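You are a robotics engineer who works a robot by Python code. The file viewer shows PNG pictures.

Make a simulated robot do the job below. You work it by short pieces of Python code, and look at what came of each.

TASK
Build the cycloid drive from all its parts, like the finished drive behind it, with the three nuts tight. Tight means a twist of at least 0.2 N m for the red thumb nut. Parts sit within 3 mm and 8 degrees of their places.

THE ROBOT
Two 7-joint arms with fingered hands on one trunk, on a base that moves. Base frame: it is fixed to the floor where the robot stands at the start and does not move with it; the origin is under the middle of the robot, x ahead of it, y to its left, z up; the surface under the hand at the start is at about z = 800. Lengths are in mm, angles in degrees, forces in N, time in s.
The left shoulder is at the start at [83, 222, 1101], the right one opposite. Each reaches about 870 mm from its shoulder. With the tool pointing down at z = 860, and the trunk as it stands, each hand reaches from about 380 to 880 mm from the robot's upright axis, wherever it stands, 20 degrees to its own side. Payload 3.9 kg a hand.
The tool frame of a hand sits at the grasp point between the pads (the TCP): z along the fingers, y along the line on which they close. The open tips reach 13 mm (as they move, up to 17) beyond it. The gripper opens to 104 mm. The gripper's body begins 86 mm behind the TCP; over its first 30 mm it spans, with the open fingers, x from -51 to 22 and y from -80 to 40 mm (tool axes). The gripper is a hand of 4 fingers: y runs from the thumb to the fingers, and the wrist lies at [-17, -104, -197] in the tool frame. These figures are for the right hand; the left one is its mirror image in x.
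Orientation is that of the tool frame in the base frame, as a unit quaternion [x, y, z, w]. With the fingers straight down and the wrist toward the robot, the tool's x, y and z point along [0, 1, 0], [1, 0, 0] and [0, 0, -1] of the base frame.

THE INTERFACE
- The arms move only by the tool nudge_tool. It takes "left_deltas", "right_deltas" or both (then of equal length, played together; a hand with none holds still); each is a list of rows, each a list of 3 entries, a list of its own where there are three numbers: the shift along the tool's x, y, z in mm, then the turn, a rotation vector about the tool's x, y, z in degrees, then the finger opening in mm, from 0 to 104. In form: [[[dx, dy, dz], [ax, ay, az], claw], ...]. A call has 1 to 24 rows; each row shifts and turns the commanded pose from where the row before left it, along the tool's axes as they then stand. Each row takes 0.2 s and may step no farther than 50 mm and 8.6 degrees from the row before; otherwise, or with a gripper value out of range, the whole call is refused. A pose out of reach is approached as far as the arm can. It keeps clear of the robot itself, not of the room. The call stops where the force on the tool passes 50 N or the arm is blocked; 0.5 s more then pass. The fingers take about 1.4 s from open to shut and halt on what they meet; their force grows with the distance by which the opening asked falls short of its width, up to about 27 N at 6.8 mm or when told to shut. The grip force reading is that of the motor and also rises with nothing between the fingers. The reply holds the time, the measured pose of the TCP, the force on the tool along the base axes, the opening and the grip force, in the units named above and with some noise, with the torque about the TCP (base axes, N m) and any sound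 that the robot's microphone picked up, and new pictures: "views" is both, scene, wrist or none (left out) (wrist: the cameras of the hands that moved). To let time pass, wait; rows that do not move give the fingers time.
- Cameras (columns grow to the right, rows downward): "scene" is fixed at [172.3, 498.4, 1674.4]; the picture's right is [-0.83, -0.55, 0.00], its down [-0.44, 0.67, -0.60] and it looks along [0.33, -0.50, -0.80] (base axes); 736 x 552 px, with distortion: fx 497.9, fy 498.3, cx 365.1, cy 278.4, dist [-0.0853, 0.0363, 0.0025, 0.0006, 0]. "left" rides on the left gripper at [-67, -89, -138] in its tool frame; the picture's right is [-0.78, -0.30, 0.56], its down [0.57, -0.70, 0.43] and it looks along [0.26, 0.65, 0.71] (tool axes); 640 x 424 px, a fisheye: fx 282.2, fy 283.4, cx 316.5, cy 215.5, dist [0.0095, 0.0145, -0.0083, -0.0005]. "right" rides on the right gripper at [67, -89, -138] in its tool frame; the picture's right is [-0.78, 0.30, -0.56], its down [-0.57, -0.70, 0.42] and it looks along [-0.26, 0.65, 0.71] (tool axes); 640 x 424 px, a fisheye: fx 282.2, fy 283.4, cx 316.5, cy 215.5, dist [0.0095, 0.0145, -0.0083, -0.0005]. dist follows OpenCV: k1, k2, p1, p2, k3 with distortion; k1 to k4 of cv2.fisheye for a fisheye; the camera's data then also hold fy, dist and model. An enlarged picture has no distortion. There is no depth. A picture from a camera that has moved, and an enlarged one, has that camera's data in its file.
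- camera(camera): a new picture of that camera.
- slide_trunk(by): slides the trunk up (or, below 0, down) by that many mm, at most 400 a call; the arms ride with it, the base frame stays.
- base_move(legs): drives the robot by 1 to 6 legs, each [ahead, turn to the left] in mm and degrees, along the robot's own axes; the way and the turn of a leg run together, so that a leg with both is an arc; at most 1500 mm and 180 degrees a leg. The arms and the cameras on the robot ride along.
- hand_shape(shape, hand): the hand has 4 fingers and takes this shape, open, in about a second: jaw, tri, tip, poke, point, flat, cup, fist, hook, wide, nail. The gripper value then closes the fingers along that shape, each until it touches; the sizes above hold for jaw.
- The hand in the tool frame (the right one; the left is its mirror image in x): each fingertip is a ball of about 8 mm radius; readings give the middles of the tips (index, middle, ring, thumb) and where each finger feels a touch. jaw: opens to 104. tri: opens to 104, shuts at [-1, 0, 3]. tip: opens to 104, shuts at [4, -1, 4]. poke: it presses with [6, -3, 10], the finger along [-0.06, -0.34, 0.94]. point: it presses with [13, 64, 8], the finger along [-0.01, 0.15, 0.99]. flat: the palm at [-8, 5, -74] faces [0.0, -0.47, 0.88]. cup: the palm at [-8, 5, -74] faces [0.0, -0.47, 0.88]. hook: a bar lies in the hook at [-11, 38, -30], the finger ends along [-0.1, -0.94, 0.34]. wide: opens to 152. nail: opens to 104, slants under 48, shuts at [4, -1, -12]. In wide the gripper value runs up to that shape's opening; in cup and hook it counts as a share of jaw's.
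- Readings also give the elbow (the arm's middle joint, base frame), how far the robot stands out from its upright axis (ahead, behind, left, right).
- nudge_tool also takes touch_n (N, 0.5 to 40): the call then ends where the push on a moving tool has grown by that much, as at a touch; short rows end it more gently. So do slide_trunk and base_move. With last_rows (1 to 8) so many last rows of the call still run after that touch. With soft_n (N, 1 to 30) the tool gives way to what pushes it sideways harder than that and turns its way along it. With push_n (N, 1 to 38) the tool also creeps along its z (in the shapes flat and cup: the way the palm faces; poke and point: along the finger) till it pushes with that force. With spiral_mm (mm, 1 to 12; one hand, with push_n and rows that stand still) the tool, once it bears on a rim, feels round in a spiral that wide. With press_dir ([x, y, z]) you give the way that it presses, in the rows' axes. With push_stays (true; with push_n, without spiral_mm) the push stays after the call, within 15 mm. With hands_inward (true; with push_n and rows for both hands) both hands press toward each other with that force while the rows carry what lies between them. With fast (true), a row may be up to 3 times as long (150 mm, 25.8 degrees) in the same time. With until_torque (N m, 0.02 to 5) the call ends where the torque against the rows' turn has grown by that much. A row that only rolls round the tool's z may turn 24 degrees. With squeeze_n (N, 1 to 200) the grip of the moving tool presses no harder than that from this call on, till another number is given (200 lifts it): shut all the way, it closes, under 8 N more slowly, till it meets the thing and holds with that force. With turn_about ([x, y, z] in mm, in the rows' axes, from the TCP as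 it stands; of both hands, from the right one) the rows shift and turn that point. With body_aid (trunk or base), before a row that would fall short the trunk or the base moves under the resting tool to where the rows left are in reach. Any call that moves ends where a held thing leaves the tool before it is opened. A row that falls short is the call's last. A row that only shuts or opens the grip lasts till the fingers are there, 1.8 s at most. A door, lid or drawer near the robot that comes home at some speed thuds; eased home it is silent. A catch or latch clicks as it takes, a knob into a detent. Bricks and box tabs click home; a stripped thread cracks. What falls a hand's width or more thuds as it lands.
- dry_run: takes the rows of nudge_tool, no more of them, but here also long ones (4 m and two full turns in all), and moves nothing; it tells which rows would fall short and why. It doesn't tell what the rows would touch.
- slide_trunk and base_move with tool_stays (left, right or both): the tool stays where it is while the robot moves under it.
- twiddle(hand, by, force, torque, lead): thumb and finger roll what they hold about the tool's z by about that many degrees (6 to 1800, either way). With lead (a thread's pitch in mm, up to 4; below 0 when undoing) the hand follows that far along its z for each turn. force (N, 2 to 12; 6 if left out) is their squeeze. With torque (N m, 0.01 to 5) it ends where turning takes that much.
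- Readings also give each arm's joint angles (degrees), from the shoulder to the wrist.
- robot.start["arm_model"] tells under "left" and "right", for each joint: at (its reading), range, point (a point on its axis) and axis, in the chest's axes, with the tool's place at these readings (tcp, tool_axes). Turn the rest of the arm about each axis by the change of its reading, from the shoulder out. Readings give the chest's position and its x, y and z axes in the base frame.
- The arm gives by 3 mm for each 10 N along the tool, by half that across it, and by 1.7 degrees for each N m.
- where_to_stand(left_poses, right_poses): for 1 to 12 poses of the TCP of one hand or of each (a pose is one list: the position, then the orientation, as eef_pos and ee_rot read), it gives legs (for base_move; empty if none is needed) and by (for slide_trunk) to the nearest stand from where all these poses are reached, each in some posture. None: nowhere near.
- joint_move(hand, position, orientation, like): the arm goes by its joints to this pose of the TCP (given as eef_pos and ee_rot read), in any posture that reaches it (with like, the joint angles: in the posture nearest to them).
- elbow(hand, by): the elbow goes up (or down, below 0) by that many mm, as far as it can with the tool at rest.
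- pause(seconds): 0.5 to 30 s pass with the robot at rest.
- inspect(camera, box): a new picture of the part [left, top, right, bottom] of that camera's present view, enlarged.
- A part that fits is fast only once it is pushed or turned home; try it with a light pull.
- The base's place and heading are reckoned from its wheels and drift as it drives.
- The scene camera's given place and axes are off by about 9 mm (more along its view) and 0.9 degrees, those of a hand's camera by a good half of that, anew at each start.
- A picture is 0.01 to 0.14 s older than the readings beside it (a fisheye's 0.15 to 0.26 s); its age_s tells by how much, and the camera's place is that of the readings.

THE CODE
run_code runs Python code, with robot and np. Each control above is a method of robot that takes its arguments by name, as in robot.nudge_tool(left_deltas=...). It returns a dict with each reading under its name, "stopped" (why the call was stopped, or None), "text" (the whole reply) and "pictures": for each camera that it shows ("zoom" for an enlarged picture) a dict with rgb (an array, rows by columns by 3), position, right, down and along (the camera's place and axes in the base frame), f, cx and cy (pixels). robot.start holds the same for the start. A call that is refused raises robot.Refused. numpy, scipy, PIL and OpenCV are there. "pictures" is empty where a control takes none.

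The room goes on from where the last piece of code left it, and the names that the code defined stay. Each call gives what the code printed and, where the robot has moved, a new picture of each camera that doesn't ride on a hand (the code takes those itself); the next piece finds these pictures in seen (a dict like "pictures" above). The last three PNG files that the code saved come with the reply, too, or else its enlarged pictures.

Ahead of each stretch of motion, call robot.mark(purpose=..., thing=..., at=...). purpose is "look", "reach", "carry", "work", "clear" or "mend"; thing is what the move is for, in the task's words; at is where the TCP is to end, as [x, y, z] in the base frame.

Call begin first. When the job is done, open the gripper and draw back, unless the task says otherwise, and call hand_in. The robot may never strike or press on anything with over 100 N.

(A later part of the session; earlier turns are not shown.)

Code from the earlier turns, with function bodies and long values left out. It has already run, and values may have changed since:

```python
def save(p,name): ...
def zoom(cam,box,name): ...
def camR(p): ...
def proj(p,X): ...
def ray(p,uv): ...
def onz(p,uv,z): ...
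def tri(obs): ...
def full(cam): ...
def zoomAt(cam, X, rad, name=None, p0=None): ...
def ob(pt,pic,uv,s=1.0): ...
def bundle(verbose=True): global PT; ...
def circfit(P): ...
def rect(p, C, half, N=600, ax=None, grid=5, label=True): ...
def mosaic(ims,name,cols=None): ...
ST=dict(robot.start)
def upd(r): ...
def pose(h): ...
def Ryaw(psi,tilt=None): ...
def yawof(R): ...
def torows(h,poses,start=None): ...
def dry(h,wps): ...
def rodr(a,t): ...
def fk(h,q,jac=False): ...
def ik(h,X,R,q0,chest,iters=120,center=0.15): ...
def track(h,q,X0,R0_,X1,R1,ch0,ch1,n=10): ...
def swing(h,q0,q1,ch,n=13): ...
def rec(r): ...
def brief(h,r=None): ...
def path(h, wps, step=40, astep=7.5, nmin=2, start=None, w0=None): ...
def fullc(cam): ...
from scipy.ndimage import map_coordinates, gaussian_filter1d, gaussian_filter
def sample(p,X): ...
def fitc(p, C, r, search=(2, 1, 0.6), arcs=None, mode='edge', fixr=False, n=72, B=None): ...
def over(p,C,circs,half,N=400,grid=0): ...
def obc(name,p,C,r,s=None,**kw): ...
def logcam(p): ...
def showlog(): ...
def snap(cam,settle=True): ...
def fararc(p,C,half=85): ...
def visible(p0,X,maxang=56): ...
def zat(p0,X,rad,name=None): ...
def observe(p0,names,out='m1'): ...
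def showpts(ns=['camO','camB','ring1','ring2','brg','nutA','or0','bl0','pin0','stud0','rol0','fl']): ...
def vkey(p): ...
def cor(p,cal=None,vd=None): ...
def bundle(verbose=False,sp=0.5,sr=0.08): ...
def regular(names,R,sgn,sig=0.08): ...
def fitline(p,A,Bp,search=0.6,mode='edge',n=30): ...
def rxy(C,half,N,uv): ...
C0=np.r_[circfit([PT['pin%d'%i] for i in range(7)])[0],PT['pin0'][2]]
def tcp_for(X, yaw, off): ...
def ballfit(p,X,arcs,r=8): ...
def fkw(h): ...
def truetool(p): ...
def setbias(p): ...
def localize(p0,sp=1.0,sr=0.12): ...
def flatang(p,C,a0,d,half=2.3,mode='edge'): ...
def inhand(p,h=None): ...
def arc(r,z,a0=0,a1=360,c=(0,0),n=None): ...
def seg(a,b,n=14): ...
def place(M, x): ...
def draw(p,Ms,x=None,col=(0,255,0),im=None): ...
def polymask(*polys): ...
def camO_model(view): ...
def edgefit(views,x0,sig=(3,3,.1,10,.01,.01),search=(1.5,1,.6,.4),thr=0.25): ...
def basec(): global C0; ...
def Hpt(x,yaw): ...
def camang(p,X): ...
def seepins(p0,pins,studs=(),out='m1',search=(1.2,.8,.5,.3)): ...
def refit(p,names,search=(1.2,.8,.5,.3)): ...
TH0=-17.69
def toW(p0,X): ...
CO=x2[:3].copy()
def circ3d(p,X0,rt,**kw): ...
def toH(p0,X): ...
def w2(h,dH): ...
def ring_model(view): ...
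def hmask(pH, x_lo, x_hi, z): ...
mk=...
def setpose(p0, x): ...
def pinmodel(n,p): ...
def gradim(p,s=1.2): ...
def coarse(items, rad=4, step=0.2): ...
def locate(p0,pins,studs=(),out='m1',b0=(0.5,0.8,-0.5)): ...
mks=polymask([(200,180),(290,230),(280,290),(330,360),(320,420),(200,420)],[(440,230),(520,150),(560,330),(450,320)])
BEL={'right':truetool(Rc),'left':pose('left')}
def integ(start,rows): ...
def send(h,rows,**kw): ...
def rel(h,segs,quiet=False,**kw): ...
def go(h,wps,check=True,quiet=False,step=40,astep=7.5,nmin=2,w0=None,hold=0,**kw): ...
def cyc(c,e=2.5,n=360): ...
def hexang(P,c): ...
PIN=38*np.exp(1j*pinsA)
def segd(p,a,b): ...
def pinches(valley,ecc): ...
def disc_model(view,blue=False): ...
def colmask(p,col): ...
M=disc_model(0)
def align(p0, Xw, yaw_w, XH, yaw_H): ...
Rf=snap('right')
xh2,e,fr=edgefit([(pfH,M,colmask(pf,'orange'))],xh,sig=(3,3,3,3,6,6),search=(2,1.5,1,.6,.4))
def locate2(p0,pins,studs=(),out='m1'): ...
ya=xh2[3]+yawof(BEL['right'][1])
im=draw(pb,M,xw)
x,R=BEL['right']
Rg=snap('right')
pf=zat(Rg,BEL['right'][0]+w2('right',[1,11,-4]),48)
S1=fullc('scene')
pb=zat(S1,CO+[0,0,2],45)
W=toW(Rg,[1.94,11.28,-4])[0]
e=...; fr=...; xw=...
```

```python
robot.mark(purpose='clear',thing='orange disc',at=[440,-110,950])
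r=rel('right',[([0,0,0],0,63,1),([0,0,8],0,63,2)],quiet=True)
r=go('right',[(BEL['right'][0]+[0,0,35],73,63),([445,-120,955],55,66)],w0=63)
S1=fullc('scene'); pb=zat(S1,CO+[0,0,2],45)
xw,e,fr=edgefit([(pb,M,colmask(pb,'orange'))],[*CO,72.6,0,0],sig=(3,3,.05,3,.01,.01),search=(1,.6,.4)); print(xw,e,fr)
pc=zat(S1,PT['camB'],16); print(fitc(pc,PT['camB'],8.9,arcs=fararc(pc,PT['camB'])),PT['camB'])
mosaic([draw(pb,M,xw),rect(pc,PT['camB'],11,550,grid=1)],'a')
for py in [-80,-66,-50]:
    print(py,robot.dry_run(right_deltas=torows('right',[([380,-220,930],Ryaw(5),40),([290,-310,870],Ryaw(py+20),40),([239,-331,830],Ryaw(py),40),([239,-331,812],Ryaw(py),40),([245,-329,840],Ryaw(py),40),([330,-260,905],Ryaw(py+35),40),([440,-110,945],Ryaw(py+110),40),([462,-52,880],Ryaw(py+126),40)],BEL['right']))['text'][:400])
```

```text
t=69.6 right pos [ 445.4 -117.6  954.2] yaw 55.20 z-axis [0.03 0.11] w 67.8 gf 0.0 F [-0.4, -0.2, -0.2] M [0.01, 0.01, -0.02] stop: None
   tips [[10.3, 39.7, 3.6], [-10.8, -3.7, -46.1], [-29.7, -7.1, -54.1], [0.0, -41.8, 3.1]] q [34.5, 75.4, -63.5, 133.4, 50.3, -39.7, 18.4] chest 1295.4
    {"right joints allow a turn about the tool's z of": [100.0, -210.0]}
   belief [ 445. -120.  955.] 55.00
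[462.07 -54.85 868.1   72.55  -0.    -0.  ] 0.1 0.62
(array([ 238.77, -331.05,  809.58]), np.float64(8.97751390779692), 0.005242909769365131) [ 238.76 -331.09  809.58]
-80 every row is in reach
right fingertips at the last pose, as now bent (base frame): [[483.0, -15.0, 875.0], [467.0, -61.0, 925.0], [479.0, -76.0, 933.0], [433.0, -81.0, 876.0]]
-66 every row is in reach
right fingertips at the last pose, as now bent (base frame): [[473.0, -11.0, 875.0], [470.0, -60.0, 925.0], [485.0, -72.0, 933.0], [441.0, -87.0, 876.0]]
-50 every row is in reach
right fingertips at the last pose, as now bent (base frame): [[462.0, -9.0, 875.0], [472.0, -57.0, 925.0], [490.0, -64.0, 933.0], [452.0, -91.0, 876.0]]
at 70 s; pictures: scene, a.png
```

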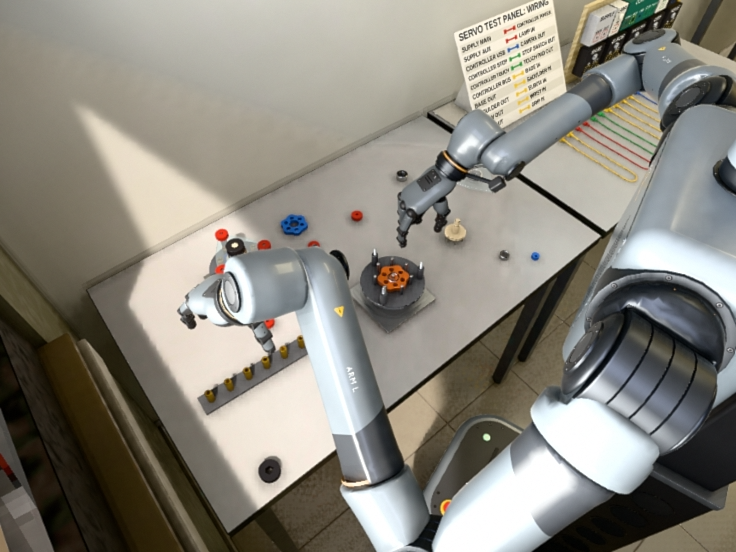

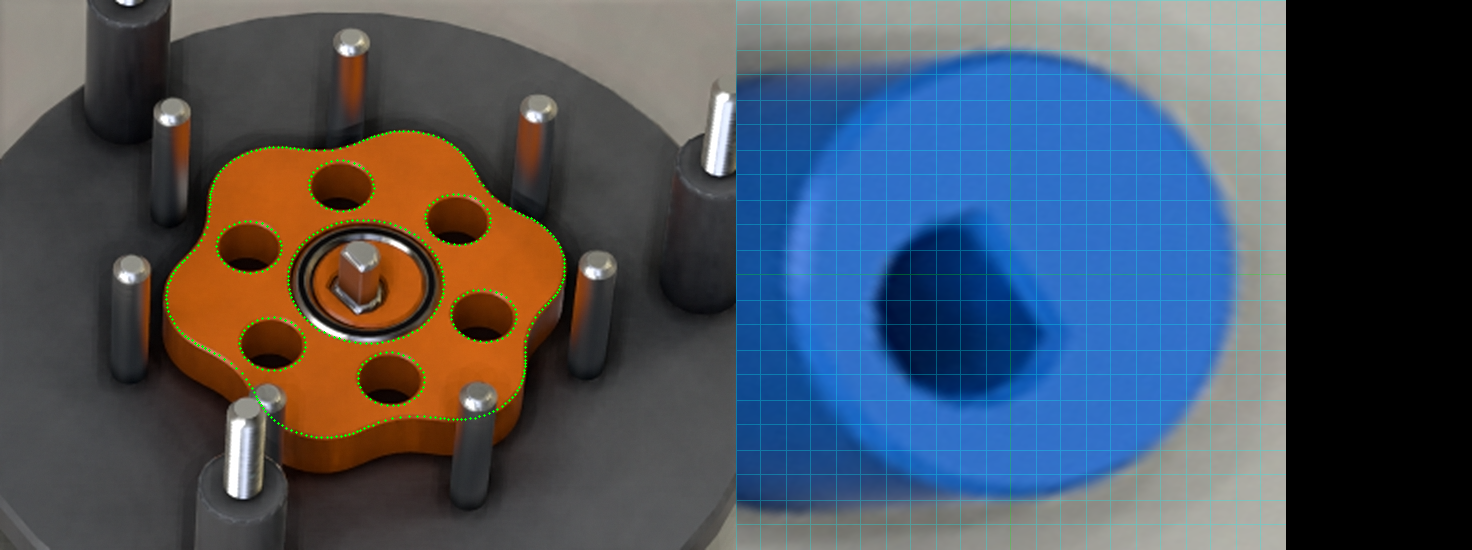

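```python
yw=-79.
tgt=np.r_[PT['camB'][:2]-Hpt([1.8,-1.0,0],yw)[:2],827]
robot.mark(purpose='reach',thing='blue cam',at=tgt.tolist())
r=rec(robot.hand_shape(shape='tri',hand='right'))
r=go('right',[([370,-215,930],0,60),([270,-310,865],-60,34),(tgt,yw,31)],w0=100)
Rh=snap('right'); setpose(Rh,(BEL['right'][0]+pose('right')[0]-[.5,1.5,-1])/2)
pf=zat(Rh,PT['camB'],24,'fing')
def camB_model(view):  # origin top middle, +x = flat normal; the bore is 2.5 behind the middle
    return [arc(8.5,0),arc(3.85,0,47,313,(-2.5,0)),seg((0.15,-2.6,0),(0.15,2.6,0)),arc(9,-9.5,view-80,view+80),arc(9,-0.5,view-80,view+80)]
MB=camB_model(camang(pf,PT['camB'])+53.8); x0=np.r_[PT['camB'],-53.8,0,0]
d=coarse([(pf,place(np.vstack(MB),x0))]); x0[:3]+=d
xb,e,fr=edgefit([(pf,MB,colmask(pf,'blue'))],x0,sig=(3,3,1.5,3,.01,.01),search=(1,.6,.4)); print(xb,e,fr,toH(Rh,xb[:3]),xb[3]-yawof(truetool(Rh)[1]))
mosaic([draw(pf,MB,xb)],'fing')
```

```text
t=75.0 right pos [ 239.9 -327.8  825.5] yaw -78.86 z-axis [-0.02  0.23] w 31.1 gf 0.0 F [1.6, -0.8, -0.3] M [-0.01, 0.01, -0.03] stop: None
   tips [[8.5, 24.1, 4.5], [-11.5, 23.1, 3.4], [-29.7, -7.1, -54.1], [0.2, -24.3, 3.2]] q [-36.5, 44.7, -35.4, 129.6, -20.8, -93.5, 124.0] chest 1295.5
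    {"right joints allow a turn about the tool's z of": [50.0, -360.0]}
   belief [ 239.4  -329.13  827.  ] -79.00
[ 238.46 -333.19  810.39  -53.75   -0.     -0.  ] 0.029 0.86 [  3.78  -1.81 -16.44] 25.060635296036494
at 76 s; pictures: scene, fing.png
```

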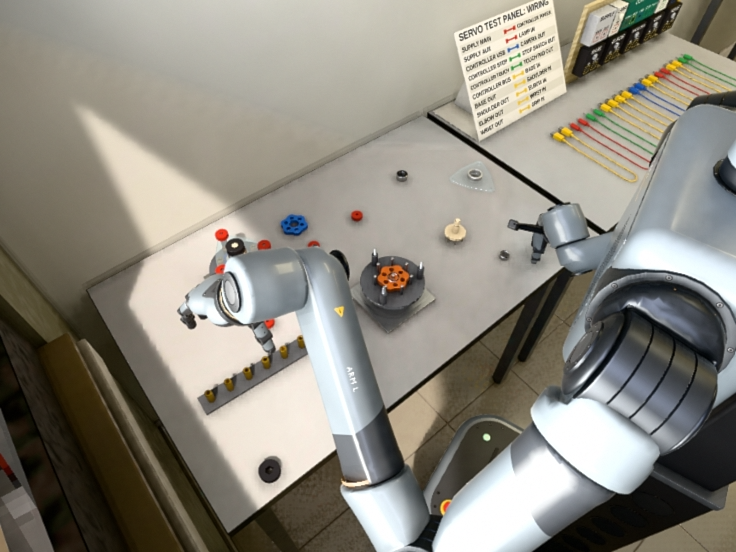

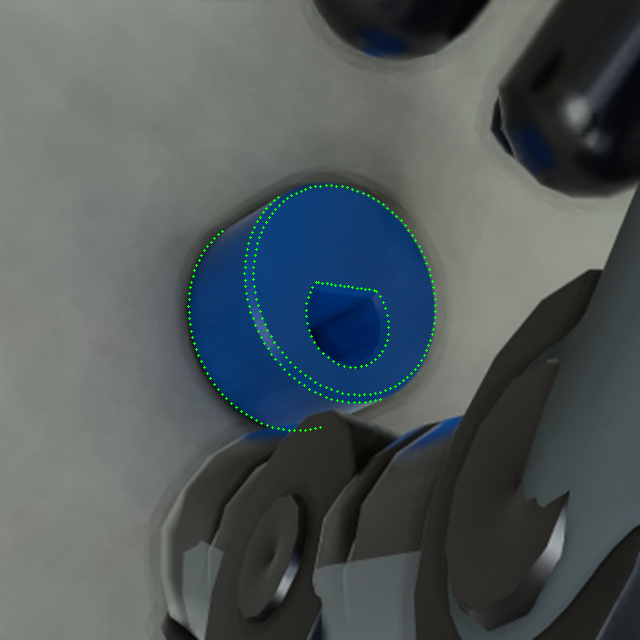

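```python
BEL['right']=(truetool(Rh)[0]-(xb[:3]-PT['camB']),truetool(Rh)[1])
d,dy=align(Rh,xb[:3],xb[3],[1.9,-1.1,-6],25.06)
robot.mark(purpose='reach',thing='blue cam',at=[239,-330,813])
r=rel('right',[(d,0,30,3),([0,0,-7],0,30,7)],touch_n=2.0)
r=rel('right',[([0,0,0],0,30,1),([0,0,0],0,0,5)],push_n=4,squeeze_n=5)
Ri=snap('right',False); pf=zat(Ri,truetool(Ri)[0]-[0,0,5],24,'fing'); pfH=inhand(pf)
MB=camB_model(145-25)
xh,e,fr=edgefit([(pfH,MB,colmask(pf,'blue'))],[1.9,-1.1,-3.5,25,0,0],sig=(3,3,1,5,.01,.01),search=(1.5,1,.6,.4)); print(xh,e,fr)
mosaic([draw(pfH,MB,xh),rect(pfH,xh[:3],12,640,grid=1)],'fing')
```

```text
t=77.4 right pos [ 240.1 -329.8  812.7] yaw -78.75 z-axis [-0.02  0.23] w 30.4 gf 0.0 F [-0.1, -0.5, 0.2] M [-0.03, 0.0, -0.05] stop: stopped in row 7 (right hand): the force on the tool changed by as much as was asked; the commanded pose now lies on the row's line, as far along as the tool got
   tips [[8.4, 23.3, 3.9], [-11.5, 23.1, 3.4], [-29.7, -7.1, -54.1], [-0.1, -24.0, 2.9]] q [-36.1, 44.1, -35.6, 127.2, -21.0, -91.8, 124.5] chest 1295.5
    {'right_touch': [[12.9, 24.5, 12.7], None, None, None], "right joints allow a turn about the tool's z of": [60.0, -100.0], 'stopped in row 7 (right hand)': "the force on the tool changed by as much as was asked; the commanded pose now lies on the row's line, as far along as the tool got"}
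   belief [ 239.47 -329.01  813.08] -78.81
t=79.9 right pos [ 239.7 -329.3  812.6] yaw -78.75 z-axis [0.09 0.24] w 9.1 gf 4.9 F [0.4, 0.4, 2.4] M [0.0, -0.06, 0.02] stop: None
   tips [[8.7, 11.9, 3.8], [-11.3, 11.5, 4.1], [-29.4, -5.2, -62.2], [0.7, -14.9, 2.9]] q [-36.2, 44.1, -35.7, 127.2, -21.1, -91.7, 124.5] chest 1294.5
    {'left_mean force': [-0.09, 0.01, -0.03], 'right_mean force': [-0.19, 0.4, 3.46], 'right_touch': [[6.5, 8.5, 5.8], [-5.9, 6.8, 3.3], None, [0.9, -9.6, 4.7]], "right joints allow a turn about the tool's z of": [60.0, -100.0]}
   belief [ 239.47 -329.01  812.98] -78.81
[ 1.17 -0.85 -3.81 23.77 -0.   -0.  ] 0.024 0.97
at 80 s; pictures: scene, fing.png
```

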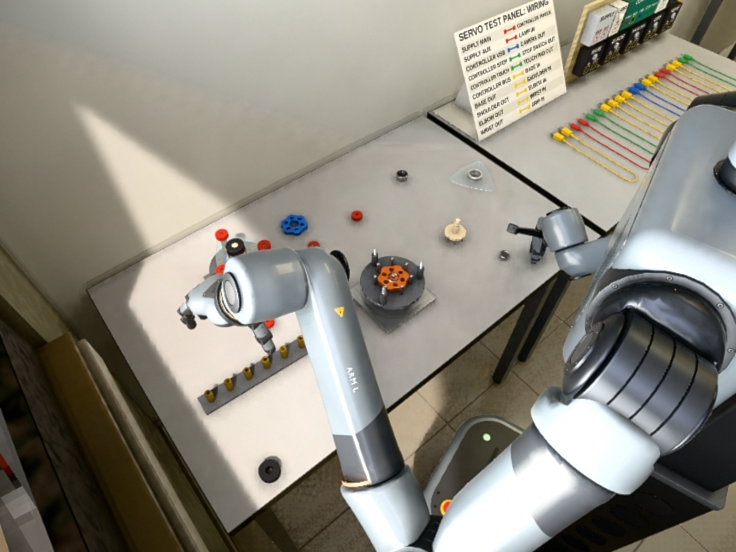

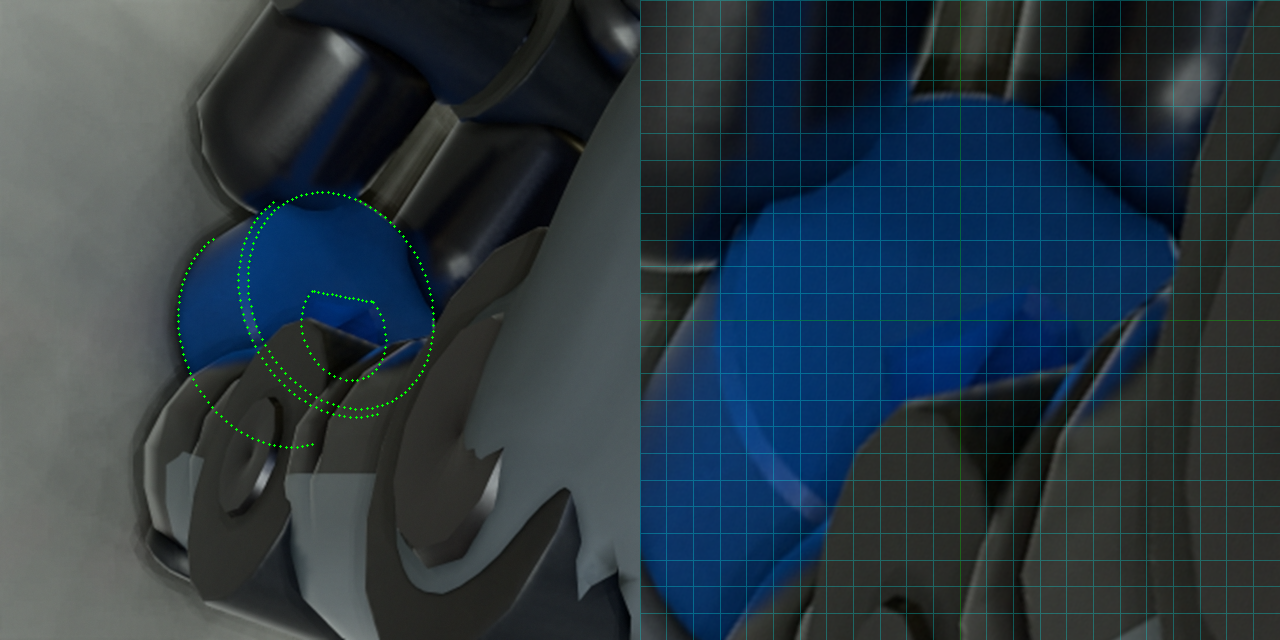

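```python
yw=TH0+90-xh[3]; boreH=place(np.array([[-2.5,0,0.]]),xh)[0]
tgt=C0-Hpt(boreH,yw); tgt[2]=896
robot.mark(purpose='carry',thing='blue cam',at=tgt.tolist())
P_=BEL['right'][0]
r=go('right',[(P_+[4,1,26],-77,0),([330,-255,905],-40,0),([440,-100,942],35,0),([tgt[0]-1,tgt[1]-1,925],yw,0),(tgt,yw,0)],step=45,astep=8)
Rj=snap('right'); locate2(Rj,[1,2,3,4],[1,2],out=None)
pf=zat(Rj,BEL['right'][0]-[0,0,8],24); pfH=inhand(pf)
xh2,e,fr=edgefit([(pfH,MB,colmask(pf,'blue'))],xh,sig=(3,3,1,5,.01,.01),search=(1,.6,.4)); print(xh2,e,fr)
W=toW(Rj,xh2[:3])[0]; ya=xh2[3]+yawof(BEL['right'][1])
S1=fullc('scene'); pb=zat(S1,W-[0,0,5],20); MS=camB_model(118-72)
xw,e,fr=edgefit([(pf,MB,colmask(pf,'blue')),(pb,MS,colmask(pb,'blue'))],[*W,ya,0,0],sig=(3,3,3,3,3,3),search=(1.2,1,.6,.4,.3)); print(W,xw,e,fr,'in hand',toH(Rj,xw[:3]))
print('bore bottom - shaft top',place(np.array([[-2.5,0,-10.]]),xw)[0]-[*C0[:2],877.8])
mosaic([draw(pb,MS,xw),draw(pf,MB,xw)],'a')
```

```text
t=84.0 right pos [461.4 -51.  893.4] yaw 48.42 z-axis [ 0.03 -0.25] w 9.0 gf 4.5 F [-0.4, -0.1, -0.8] M [0.03, 0.0, -0.03] stop: None
   tips [[8.7, 11.9, 3.8], [-11.3, 11.5, 4.1], [-29.4, -5.2, -62.2], [0.7, -14.9, 2.9]] q [25.1, 50.9, -60.1, 120.9, 30.9, -51.0, 24.8] chest 1294.6
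    {'right_touch': [[4.5, 7.5, 3.8], [-5.7, 6.8, 3.4], None, [0.7, -8.1, 3.7]], "right joints allow a turn about the tool's z of": [110.0, -210.0]}
   belief [461.86 -50.64 896.01] 48.54
located by ['pin1', 'pin2', 'pin3', 'pin4', 'stud1', 'stud2'] coarse [0.4 0.8 0. ] cost 1.7 [1.95 0.25 0.45 0.02 0.01 0.05]
true tool [460.81 -52.18 895.86] yaw 48.45 tilt [ 0.1  -0.17] bias [ 0.59  0.98 -2.06] -0.03
   belief was [461.86 -50.64 896.01] 48.54 reading [461.4 -51.2 893.8]
[ 0.94 -0.38 -3.83 22.77 -0.   -0.  ] 0.031 0.98
[461.73 -51.74 892.03] [462.17 -51.65 891.52  70.9   -0.8   -1.12] 0.019 0.96 in hand [ 1.29 -0.65 -4.33]
bore bottom - shaft top [-0.97 -1.44  3.74]
at 84 s; pictures: scene, a.png
```

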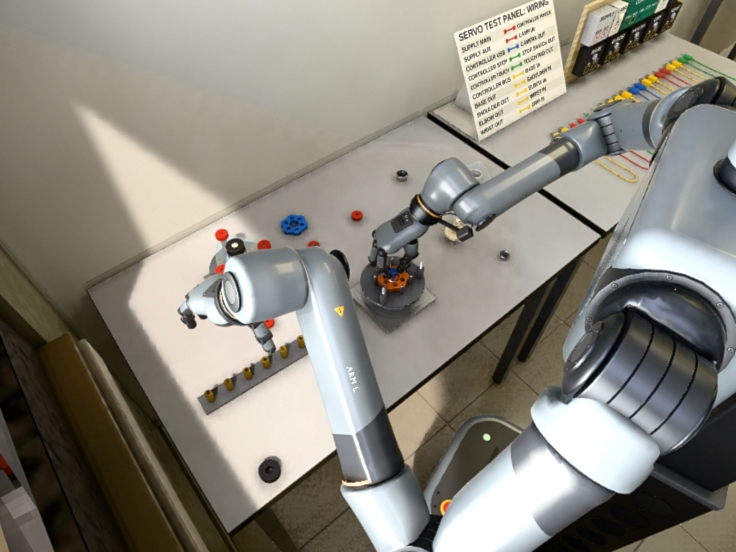

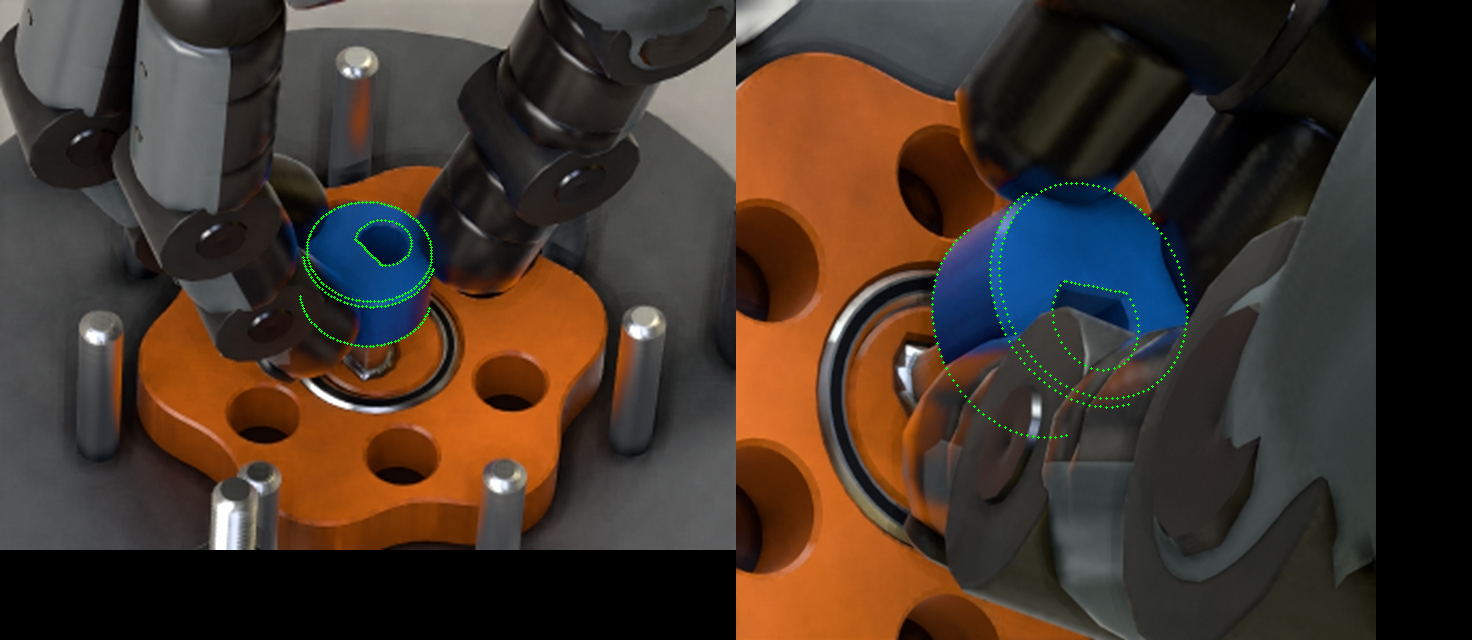

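```python
def measB():
    global xw,pb,pf,Rj
    Rj=snap('right'); locate2(Rj,[1,2,3,4],[1,2],out=None)
    pf=zat(Rj,BEL['right'][0]-[0,0,8],24); W=toW(Rj,hB)[0]; ya=22.5+yawof(BEL['right'][1])
    S1=fullc('scene'); pb=zat(S1,W-[0,0,5],20)
    xw,e,fr=edgefit([(pf,MB,colmask(pf,'blue')),(pb,MS,colmask(pb,'blue'))],[*W,ya,0,0],sig=(3,3,3,3,3,3),search=(1.2,1,.6,.4,.3)); print(xw,e,fr,'in hand',toH(Rj,xw[:3]))
    o=place(np.array([[-2.5,0,-10.]]),xw)[0]-[*C0[:2],877.8]; print('bore bottom - shaft top',o); mosaic([draw(pb,MS,xw),draw(pf,MB,xw)],'a'); return o
hB=toH(Rj,xw[:3])
robot.mark(purpose='carry',thing='blue cam',at=[462,-51,882])
r=rel('right',[([0.9,1.3,-2.3],1.4,0,2)],touch_n=2.5)
o=measB()
if np.hypot(*o[:2])<0.9 and not r['stopped']:
    r=rel('right',[([-o[0]*.7,-o[1]*.7,-1],0,0,1),([0,0,-12],0,0,7)],touch_n=2.5); o=measB()
```

```text
t=85.2 right pos [463.  -48.5 892.5] yaw 49.76 z-axis [ 0.14 -0.29] w 9.0 gf 4.9 F [-0.1, -0.5, 0.1] M [-0.02, -0.01, 0.03] stop: None
   tips [[8.7, 11.9, 3.8], [-11.3, 11.5, 4.1], [-29.4, -5.2, -62.2], [0.7, -14.9, 2.9]] q [25.7, 50.9, -60.6, 120.3, 32.0, -50.2, 23.3] chest 1294.5
    {'right_touch': [[4.5, 7.7, 4.6], [-6.0, 7.1, 4.1], None, [0.9, -7.7, 4.1]], "right joints allow a turn about the tool's z of": [110.0, -210.0]}
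   belief [461.71 -50.88 893.55] 49.85
located by ['pin1', 'pin2', 'pin3', 'pin4', 'stud1', 'stud2'] coarse [0.6 0.4 0. ] cost 1.3 [ 0.71 -0.31 -0.56  0.02  0.01  0.01]
true tool [461.68 -50.61 893.56] yaw 49.74 tilt [ 0.09 -0.23] bias [ 1.42  2.01 -0.86] 0.02
   belief was [461.71 -50.88 893.55] 49.85 reading [463.1 -48.6 892.7]
[463.32 -49.97 888.8   72.17  -0.77  -1.18] 0.02 0.95 in hand [ 1.56 -0.82 -4.77]
bore bottom - shaft top [0.24 0.24 1.02]
t=88.1 right pos [462.8 -48.3 881.1] yaw 49.76 z-axis [ 0.14 -0.29] w 10.1 gf 4.7 F [-0.5, 0.3, 1.1] M [-0.02, 0.01, 0.0] stop: stopped in row 8 (right hand): the force on the tool changed by as much as was asked; the commanded pose now lies on the row's line, as far along as the tool got
   tips [[8.7, 11.9, 3.8], [-11.3, 9.0, 2.9], [-30.1, -5.0, -63.4], [0.7, -14.9, 2.9]] q [25.2, 50.1, -61.1, 118.7, 31.2, -49.1, 22.9] chest 1294.5
    {'right_touch': [[5.2, 7.3, 3.7], [-5.9, 6.9, 4.2], None, [1.5, -9.8, 4.0]], "right joints allow a turn about the tool's z of": [120.0, -210.0], 'stopped in row 8 (right hand)': "the force on the tool changed by as much as was asked; the commanded pose now lies on the row's line, as far along as the tool got"}
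   belief [461.51 -50.78 881.94] 49.74
located by ['pin1', 'pin2', 'pin3', 'pin4', 'stud1', 'stud2'] coarse [-0.4  1.   0. ] cost 1.4 [ 0.9  -0.04  0.23 -0.02  0.01  0.01]
true tool [462.16 -51.03 882.54] yaw 49.72 tilt [ 0.02 -0.25] bias [ 0.84  2.53 -1.44] 0.04
   belief was [461.51 -50.78 881.94] 49.74 reading [463.  -48.5 881.1]
[463.21 -50.51 878.29  70.92   0.78  -0.87] 0.031 0.91 in hand [ 1.09 -0.46 -4.24]
bore bottom - shaft top [ 0.03 -0.02 -9.55]
at 89 s; pictures: scene, a.png
```

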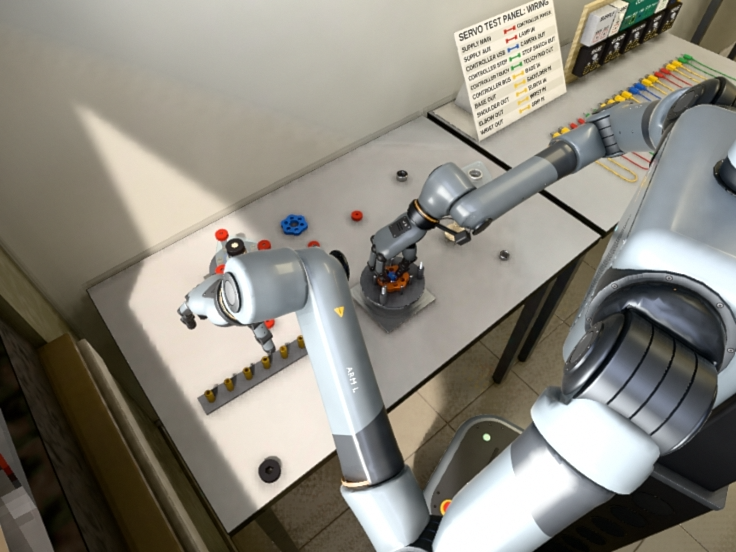

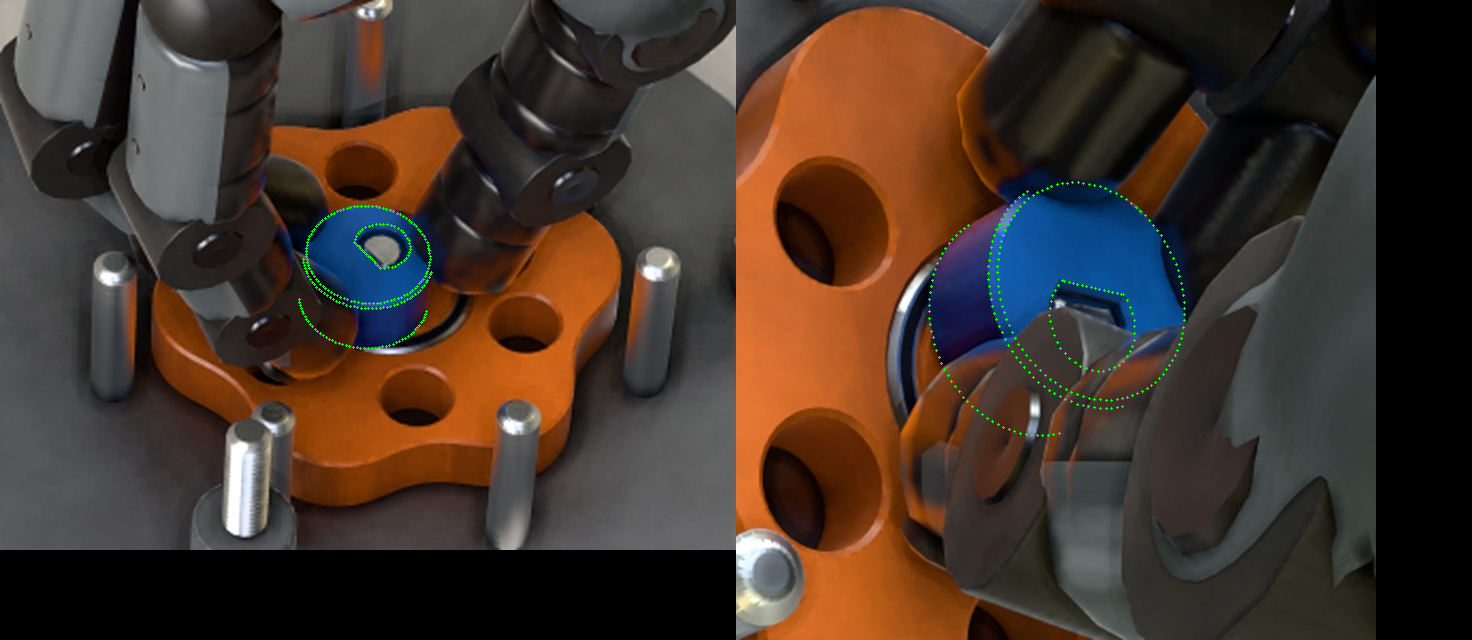

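```python
robot.mark(purpose='clear',thing='blue cam',at=[462,-51,925])
r=rel('right',[([0,0,0.5],0,16,1),([0,0,8],0,17,2)],quiet=True)
yw=0.
tgt=np.r_[PT['ring1'][:2]-Hpt([0.2,-1.2,0],yw)[:2],827]
robot.mark(purpose='reach',thing='second cam bearing ring',at=tgt.tolist())
P_=BEL['right'][0]
r=go('right',[(P_+[0,0,30],49,18),([435,-105,945],35,28),([325,-260,880],5,37),(tgt,yw,37)],w0=17)
Rk=snap('right'); setpose(Rk,(BEL['right'][0]+pose('right')[0]-[.5,1.5,-1])/2)
pf=zat(Rk,PT['ring1'],26); MR=ring_model(camang(pf,PT['ring1'])); x0=np.r_[PT['ring1'],0,0,0]
x0[:3]+=coarse([(pf,place(np.vstack(MR),x0))])
xr,e,fr=edgefit([(pf,MR)],x0,sig=(3,3,1.5,.01,.01,.01),search=(1,.6,.4)); print(xr,e,fr,toH(Rk,xr[:3]))
S1=fullc('scene'); pb=zat(S1,C0-[0,0,12],45)
xcb,e,fr=edgefit([(pb,MS,colmask(pb,'blue'))],[463.2,-50.4,878.1,72,0,0],sig=(3,3,.05,3,.01,.01),search=(1,.6,.4)); print('blue cam',xcb,e,fr)
xw,e,fr=edgefit([(pb,M,colmask(pb,'orange'))],[*CO,72.6,0,0],sig=(3,3,.05,3,.01,.01),search=(1,.6,.4)); print('orange disc',xw,e,fr)
mosaic([draw(pb,MS,xcb),draw(pf,MR,xr)],'a')
```

```text
t=92.9 right pos [ 302.6 -291.5  824.5] yaw 0.32 z-axis [0.16 0.32] w 36.7 gf 0.0 F [-0.8, 0.1, 0.0] M [-0.02, 0.03, 0.02] stop: None
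   tips [[8.9, 25.9, 4.2], [-11.7, 26.2, 3.8], [-29.5, -7.2, -53.5], [-0.5, -27.6, 3.0]] q [-40.6, 64.5, -28.3, 127.6, -18.6, -35.9, 73.4] chest 1293.9
    {"right joints allow a turn about the tool's z of": [120.0, -320.0]}
   belief [ 300.75 -291.85  827.  ] -0.00
[ 300.63 -293.79  810.86    0.     -0.      0.  ] 0.067 0.79 [ -0.98  -1.54 -15.53]
blue cam [463.47 -50.31 878.1   70.2   -0.    -0.  ] 0.049 0.78
orange disc [461.9  -55.06 868.1   72.49  -0.    -0.  ] 0.067 0.72
at 93 s; pictures: scene, a.png
```

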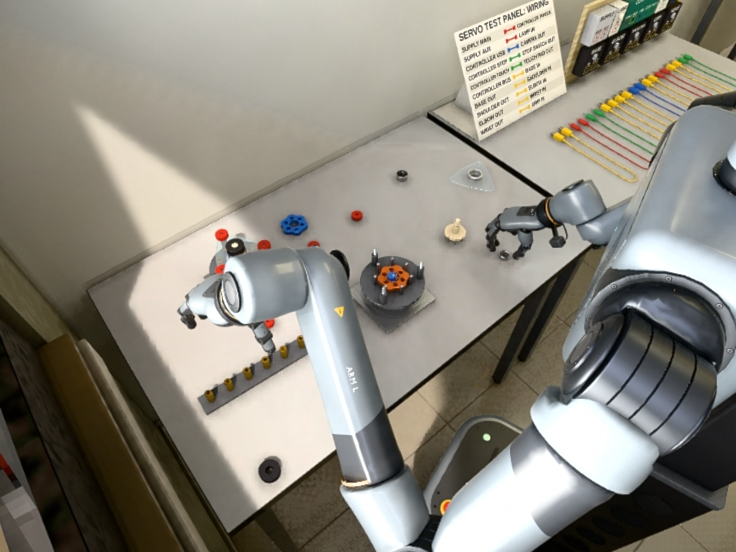

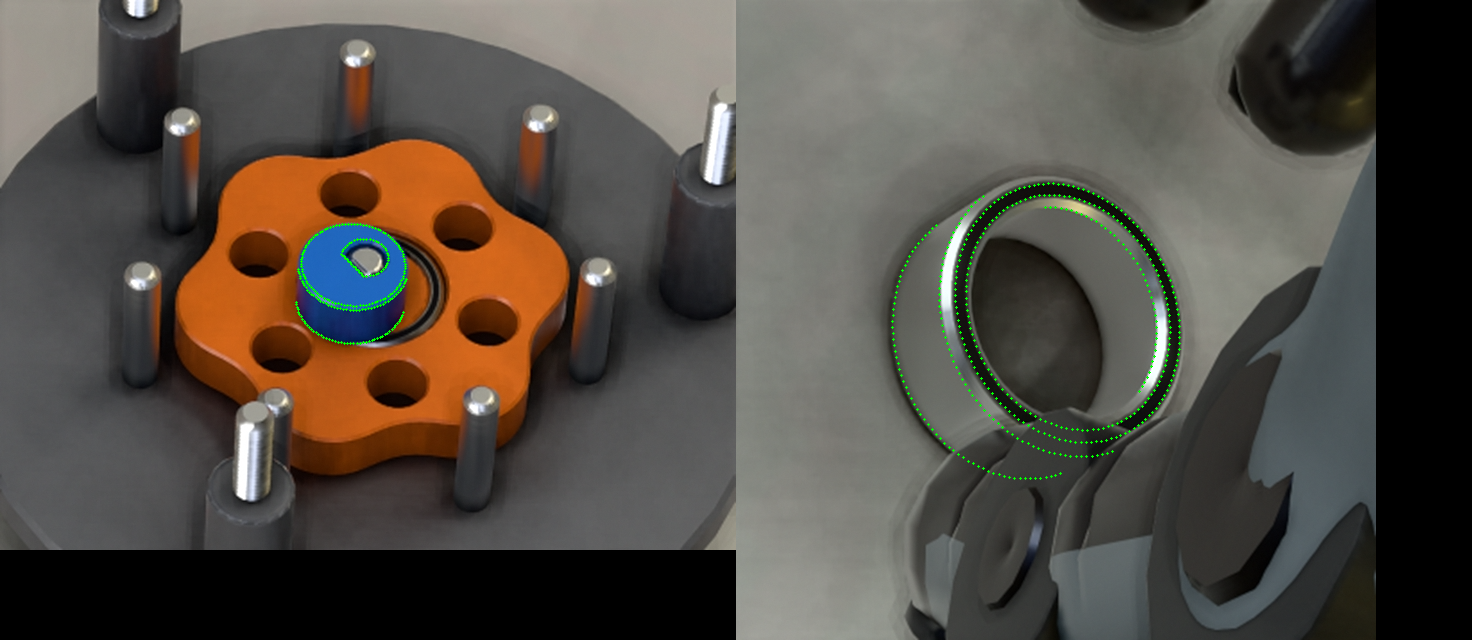

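```python
CB=xcb[:3].copy()
BEL['right']=(truetool(Rk)[0]-(xr[:3]-PT['ring1']),truetool(Rk)[1])
d,dy=align(Rk,xr[:3],yawof(truetool(Rk)[1]),[0.0,-1.3,-6],0)
robot.mark(purpose='reach',thing='second cam bearing ring',at=[301,-292,813])
r=rel('right',[(d,0,35,3),([0,0,-7],0,35,7)],touch_n=2.0,quiet=True)
r=rel('right',[([0,0,0],0,35,1),([0,0,0],0,0,5)],push_n=4,squeeze_n=5)
assert 12<ST['right_width']<22 and ST['right_grasp_force']>3
yw=46.6; hR=np.array([-0.1,-1.3,-4.2])
tgt=CB-Hpt(hR,yw); tgt[2]=896.5
robot.mark(purpose='carry',thing='second cam bearing ring',at=tgt.tolist())
P_=BEL['right'][0]
r=go('right',[(P_+[2,2,26],1,0),([355,-220,905],15,0),([445,-90,942],40,0),([tgt[0]-1,tgt[1]-1,925],yw,0),(tgt,yw,0)],step=45,astep=8)
def measR():
    global xw,pb,pf,Rj
    Rj=snap('right'); locate2(Rj,[1,2,3,4],[1,2],out=None)
    pf=zat(Rj,BEL['right'][0]-[0,0,5],26); pfH=inhand(pf)
    x0=np.r_[hR,0,0,0]; x0[:3]+=coarse([(pfH,place(np.vstack(ring_model(145)[:2]),x0))],2.5)
    xh,e,fr=edgefit([(pfH,ring_model(145),mk)],x0,sig=(2,2,.3,.01,3,3),search=(.8,.6,.4,.3)); W=toW(Rj,xh[:3])[0]
    S1=fullc('scene'); pb=zat(S1,W,22); vh=camang(pf,W); vs=camang(pb,W)
    x0=np.r_[W,0,0,0]; x0[:3]+=coarse([(pb,place(np.vstack(ring_model(vs)[:2]),x0))],2.5)
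    X,res=tri([(cor(pb),proj(cor(pb),x0[:3])[0]),(cor(pf),proj(cor(pf),W)[0])])
    xw,e,fr=edgefit([(pb,ring_model(vs),mks),(pf,ring_model(vh),mk)],[*X,0,0,0],sig=(3,3,3,.01,4,4),search=(.6,.4,.3)); print(res,xw,e,fr,'in hand',toH(Rj,xw[:3]))
    o=place(np.array([[0,0,-10.]]),xw)[0]-CB; print('ring bottom - cam top',o); mosaic([draw(pb,ring_model(vs),xw),draw(pf,ring_model(vh),xw)],'a'); return o
o=measR()
```

```text
t=98.1 right pos [ 300.6 -291.2  812.8] yaw 0.32 z-axis [-0.08  0.4 ] w 14.7 gf 5.4 F [-0.2, 0.6, 3.1] M [-0.03, 0.1, -0.01] stop: None
   tips [[8.3, 15.0, 4.2], [-11.0, 13.0, 4.5], [-29.9, -6.3, -61.9], [-0.3, -19.7, 3.2]] q [-39.7, 62.8, -29.3, 125.4, -19.4, -35.0, 72.9] chest 1293.9
    {'left_mean force': [0.15, 0.11, 0.08], 'right_mean force': [-1.05, -0.19, 3.6], 'right_touch': [[5.1, 9.4, 4.7], [-8.1, 7.7, 4.3], None, [0.5, -15.8, 7.5]], "right joints allow a turn about the tool's z of": [130.0, -320.0]}
   belief [ 300.95 -291.75  813.47] 0.31
t=100.6 right pos [462.9 -49.8 894.9] yaw 46.46 z-axis [-0.19 -0.17] w 14.6 gf 4.4 F [-0.1, -0.4, -0.5] M [-0.01, -0.02, -0.02] stop: None
   tips [[8.3, 15.0, 4.2], [-11.0, 13.0, 4.5], [-29.3, -6.5, -63.4], [-0.3, -19.7, 3.2]] q [25.5, 50.8, -60.6, 120.9, 29.5, -51.6, 27.9] chest 1293.9
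    {'right_touch': [[5.3, 9.6, 3.7], [-8.1, 7.9, 4.2], None, [0.5, -11.9, 4.7]], "right joints allow a turn about the tool's z of": [110.0, -210.0]}
   belief [462.59 -49.34 896.5 ] 46.60
located by ['pin1', 'pin2', 'pin3', 'pin4', 'stud1', 'stud2'] coarse [0.2 1.6 0. ] cost 1.6 [ 0.75 -0.46  0.55  0.03  0.01  0.03]
true tool [462.48 -51.67 896.  ] yaw 46.31 tilt [-0.13 -0.05] bias [ 0.52  1.57 -0.8 ] 0.00
   belief was [462.59 -49.34 896.5 ] 46.60 reading [463.  -50.1 895.2]
[0.23 0.23] [462.95 -50.87 891.23   0.    -0.72   0.64] 0.083 0.73 in hand [ 0.92  0.21 -4.77]
ring bottom - cam top [-0.64 -0.69  3.13]
at 101 s; pictures: scene, a.png
```

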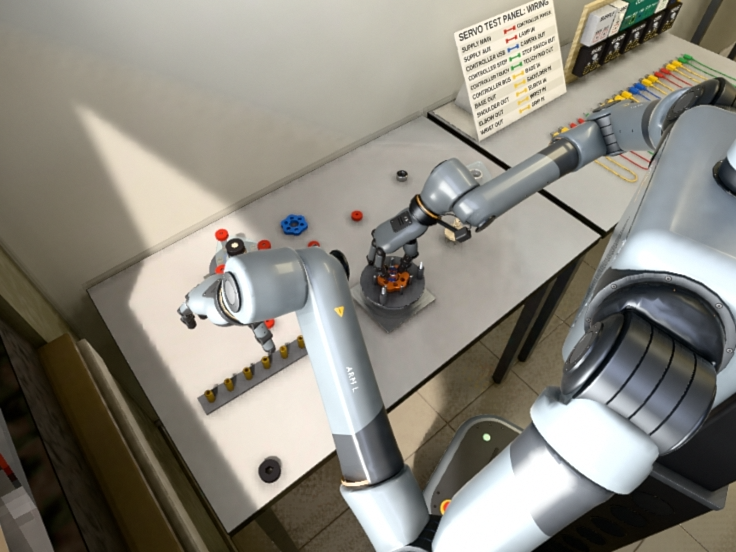

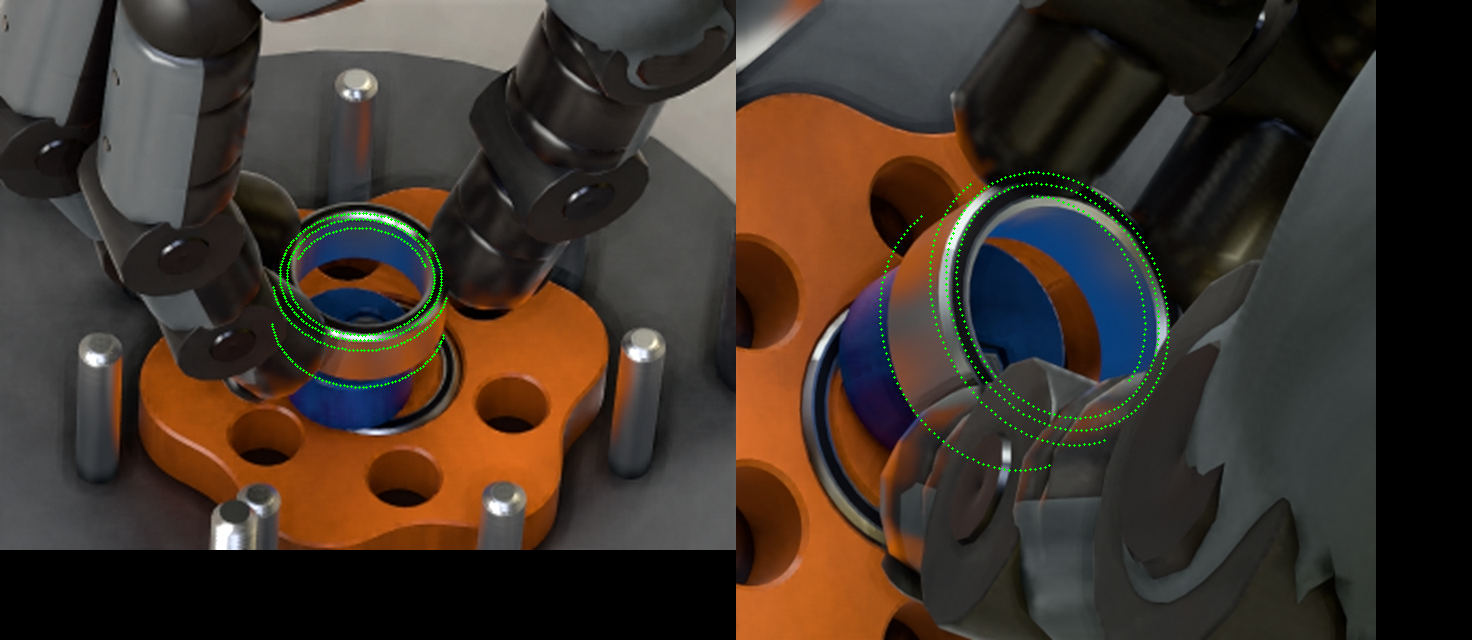

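```python
def darkband(p,C,mask,r=10.55,w=0.95,rad=2.5):
    t=np.arange(-rad,rad+.01,.1); D=np.array([[a,b,0] for a in t for b in t]); g=np.log(gaussian_filter(p['rgb'].astype(float).mean(2),0.8)+10); sc=0
    ok=mask(proj(cor(p),arc(r,0,n=90)+C))
    for rr,wt in [(r,-2),(r-w,1),(r+w,1)]:
        uv=proj(cor(p),((arc(rr,0,n=90)[ok]+C)[None]+D[:,None]).reshape(-1,3)); sc=sc+wt*map_coordinates(g,[uv[:,1],uv[:,0]],order=1).reshape(len(D),-1).sum(1)
    return C+D[sc.argmax()]
def fitR(W):
    vh=camang(pf,W); vs=camang(pb,W)
    X,res=tri([(cor(pb),proj(cor(pb),darkband(pb,W,mks))[0]),(cor(pf),proj(cor(pf),darkband(pf,W,mk))[0])])
    xw,e,fr=edgefit([(pb,ring_model(vs),mks),(pf,ring_model(vh),mk)],[*X,0,0,0],sig=(3,3,3,.01,4,4),search=(.4,.3)); print(res,X,xw,e,fr,'in hand',toH(Rj,xw[:3]))
    o=place(np.array([[0,0,-10.]]),xw)[0]-CB; print('ring bottom - cam top',o); mosaic([draw(pb,ring_model(vs),xw),draw(pf,ring_model(vh),xw)],'a'); return o
o=fitR(toW(Rj,[0,-1,-4.4])[0])
```

```text
[0.04 0.04] [463.21 -51.97 891.54] [463.25 -51.99 891.56   0.    -0.12  -1.29] 0.059 0.91 in hand [ 0.32 -0.78 -4.44]
ring bottom - cam top [ 0.01 -1.7   3.46]
at 101 s; pictures: a.png
```

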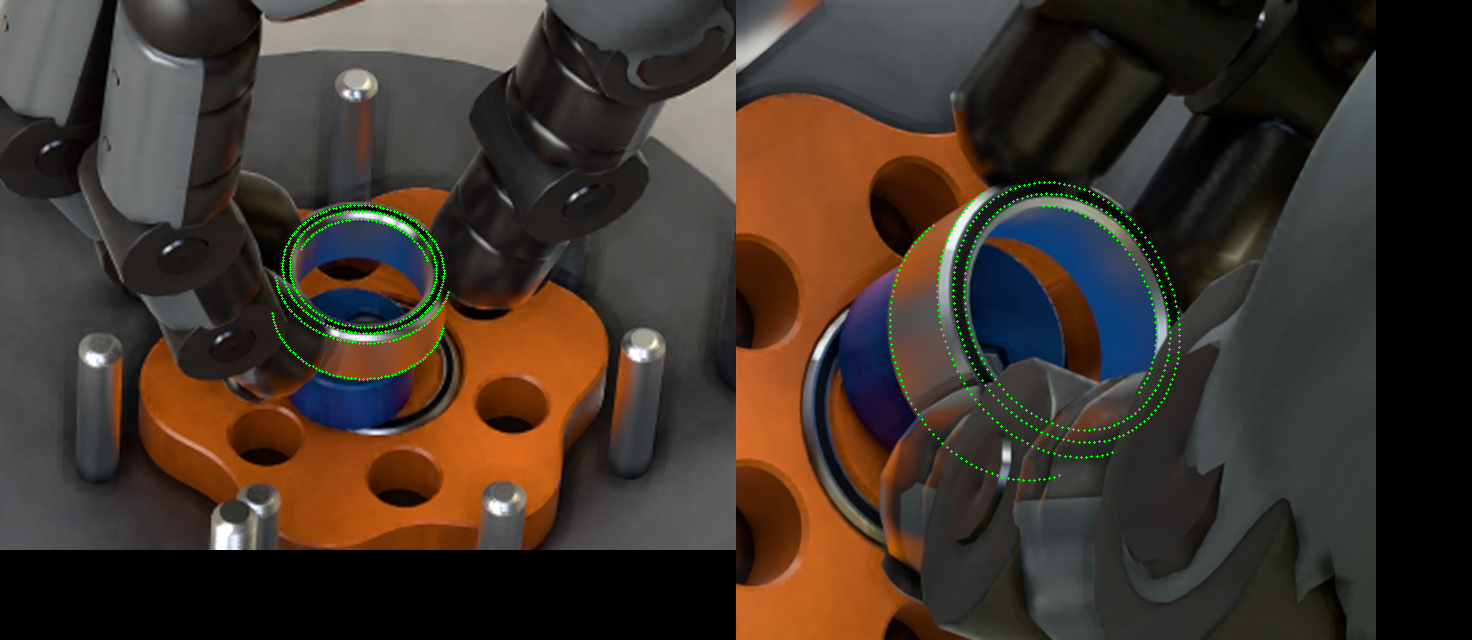

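```python
robot.mark(purpose='carry',thing='second cam bearing ring',at=[463,-50,882])
r=rel('right',[([-0.1,1.45,-1.5],0,0,2),([0,0,-13],0,0,7)],touch_n=2.5)
Rj=snap('right'); locate2(Rj,[1,2,3,4],[1,2],out=None)
pf=zat(Rj,BEL['right'][0]-[0,0,5],26); W=toW(Rj,[0.3,-0.8,-4.4])[0]; S1=fullc('scene'); pb=zat(S1,W,22); o=fitR(W)
```

```text
t=102.7 right pos [463.6 -48.6 889.1] yaw 46.31 z-axis [-0.15 -0.06] w 14.6 gf 4.9 F [-0.5, -0.4, -0.1] M [-0.03, 0.04, 0.0] stop: stopped in row 6 (right hand): the force on the tool changed by as much as was asked; the commanded pose now lies on the row's line, as far along as the tool got
   tips [[8.3, 15.0, 4.2], [-11.0, 13.0, 4.5], [-29.3, -6.5, -63.4], [-0.3, -19.7, 3.2]] q [25.2, 50.0, -60.9, 120.0, 28.6, -51.2, 27.9] chest 1293.8
    {'right_touch': [[4.3, 8.9, 3.5], [-7.8, 7.9, 2.9], None, [0.2, -12.0, 3.9]], "right joints allow a turn about the tool's z of": [110.0, -210.0], 'stopped in row 6 (right hand)': "the force on the tool changed by as much as was asked; the commanded pose now lies on the row's line, as far along as the tool got"}
   belief [462.37 -50.23 889.86] 46.31
located by ['pin1', 'pin2', 'pin3', 'pin4', 'stud1', 'stud2'] coarse [ 0.  -0.4  0. ] cost 4.6 [ 0.3   0.07  0.51 -0.02  0.01  0.07]
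true tool [462.7  -49.47 890.18] yaw 46.28 tilt [-0.12 -0.09] bias [ 1.    0.87 -0.98] 0.03
   belief was [462.37 -50.23 889.86] 46.31 reading [463.7 -48.6 889.2]
[0.24 0.24] [463.3  -49.83 885.47] [463.36 -49.9  885.53  -0.    -0.74  -0.71] 0.071 0.77 in hand [ 0.16 -0.78 -4.65]
ring bottom - cam top [ 0.01  0.28 -2.57]
at 104 s; pictures: scene, a.png
```

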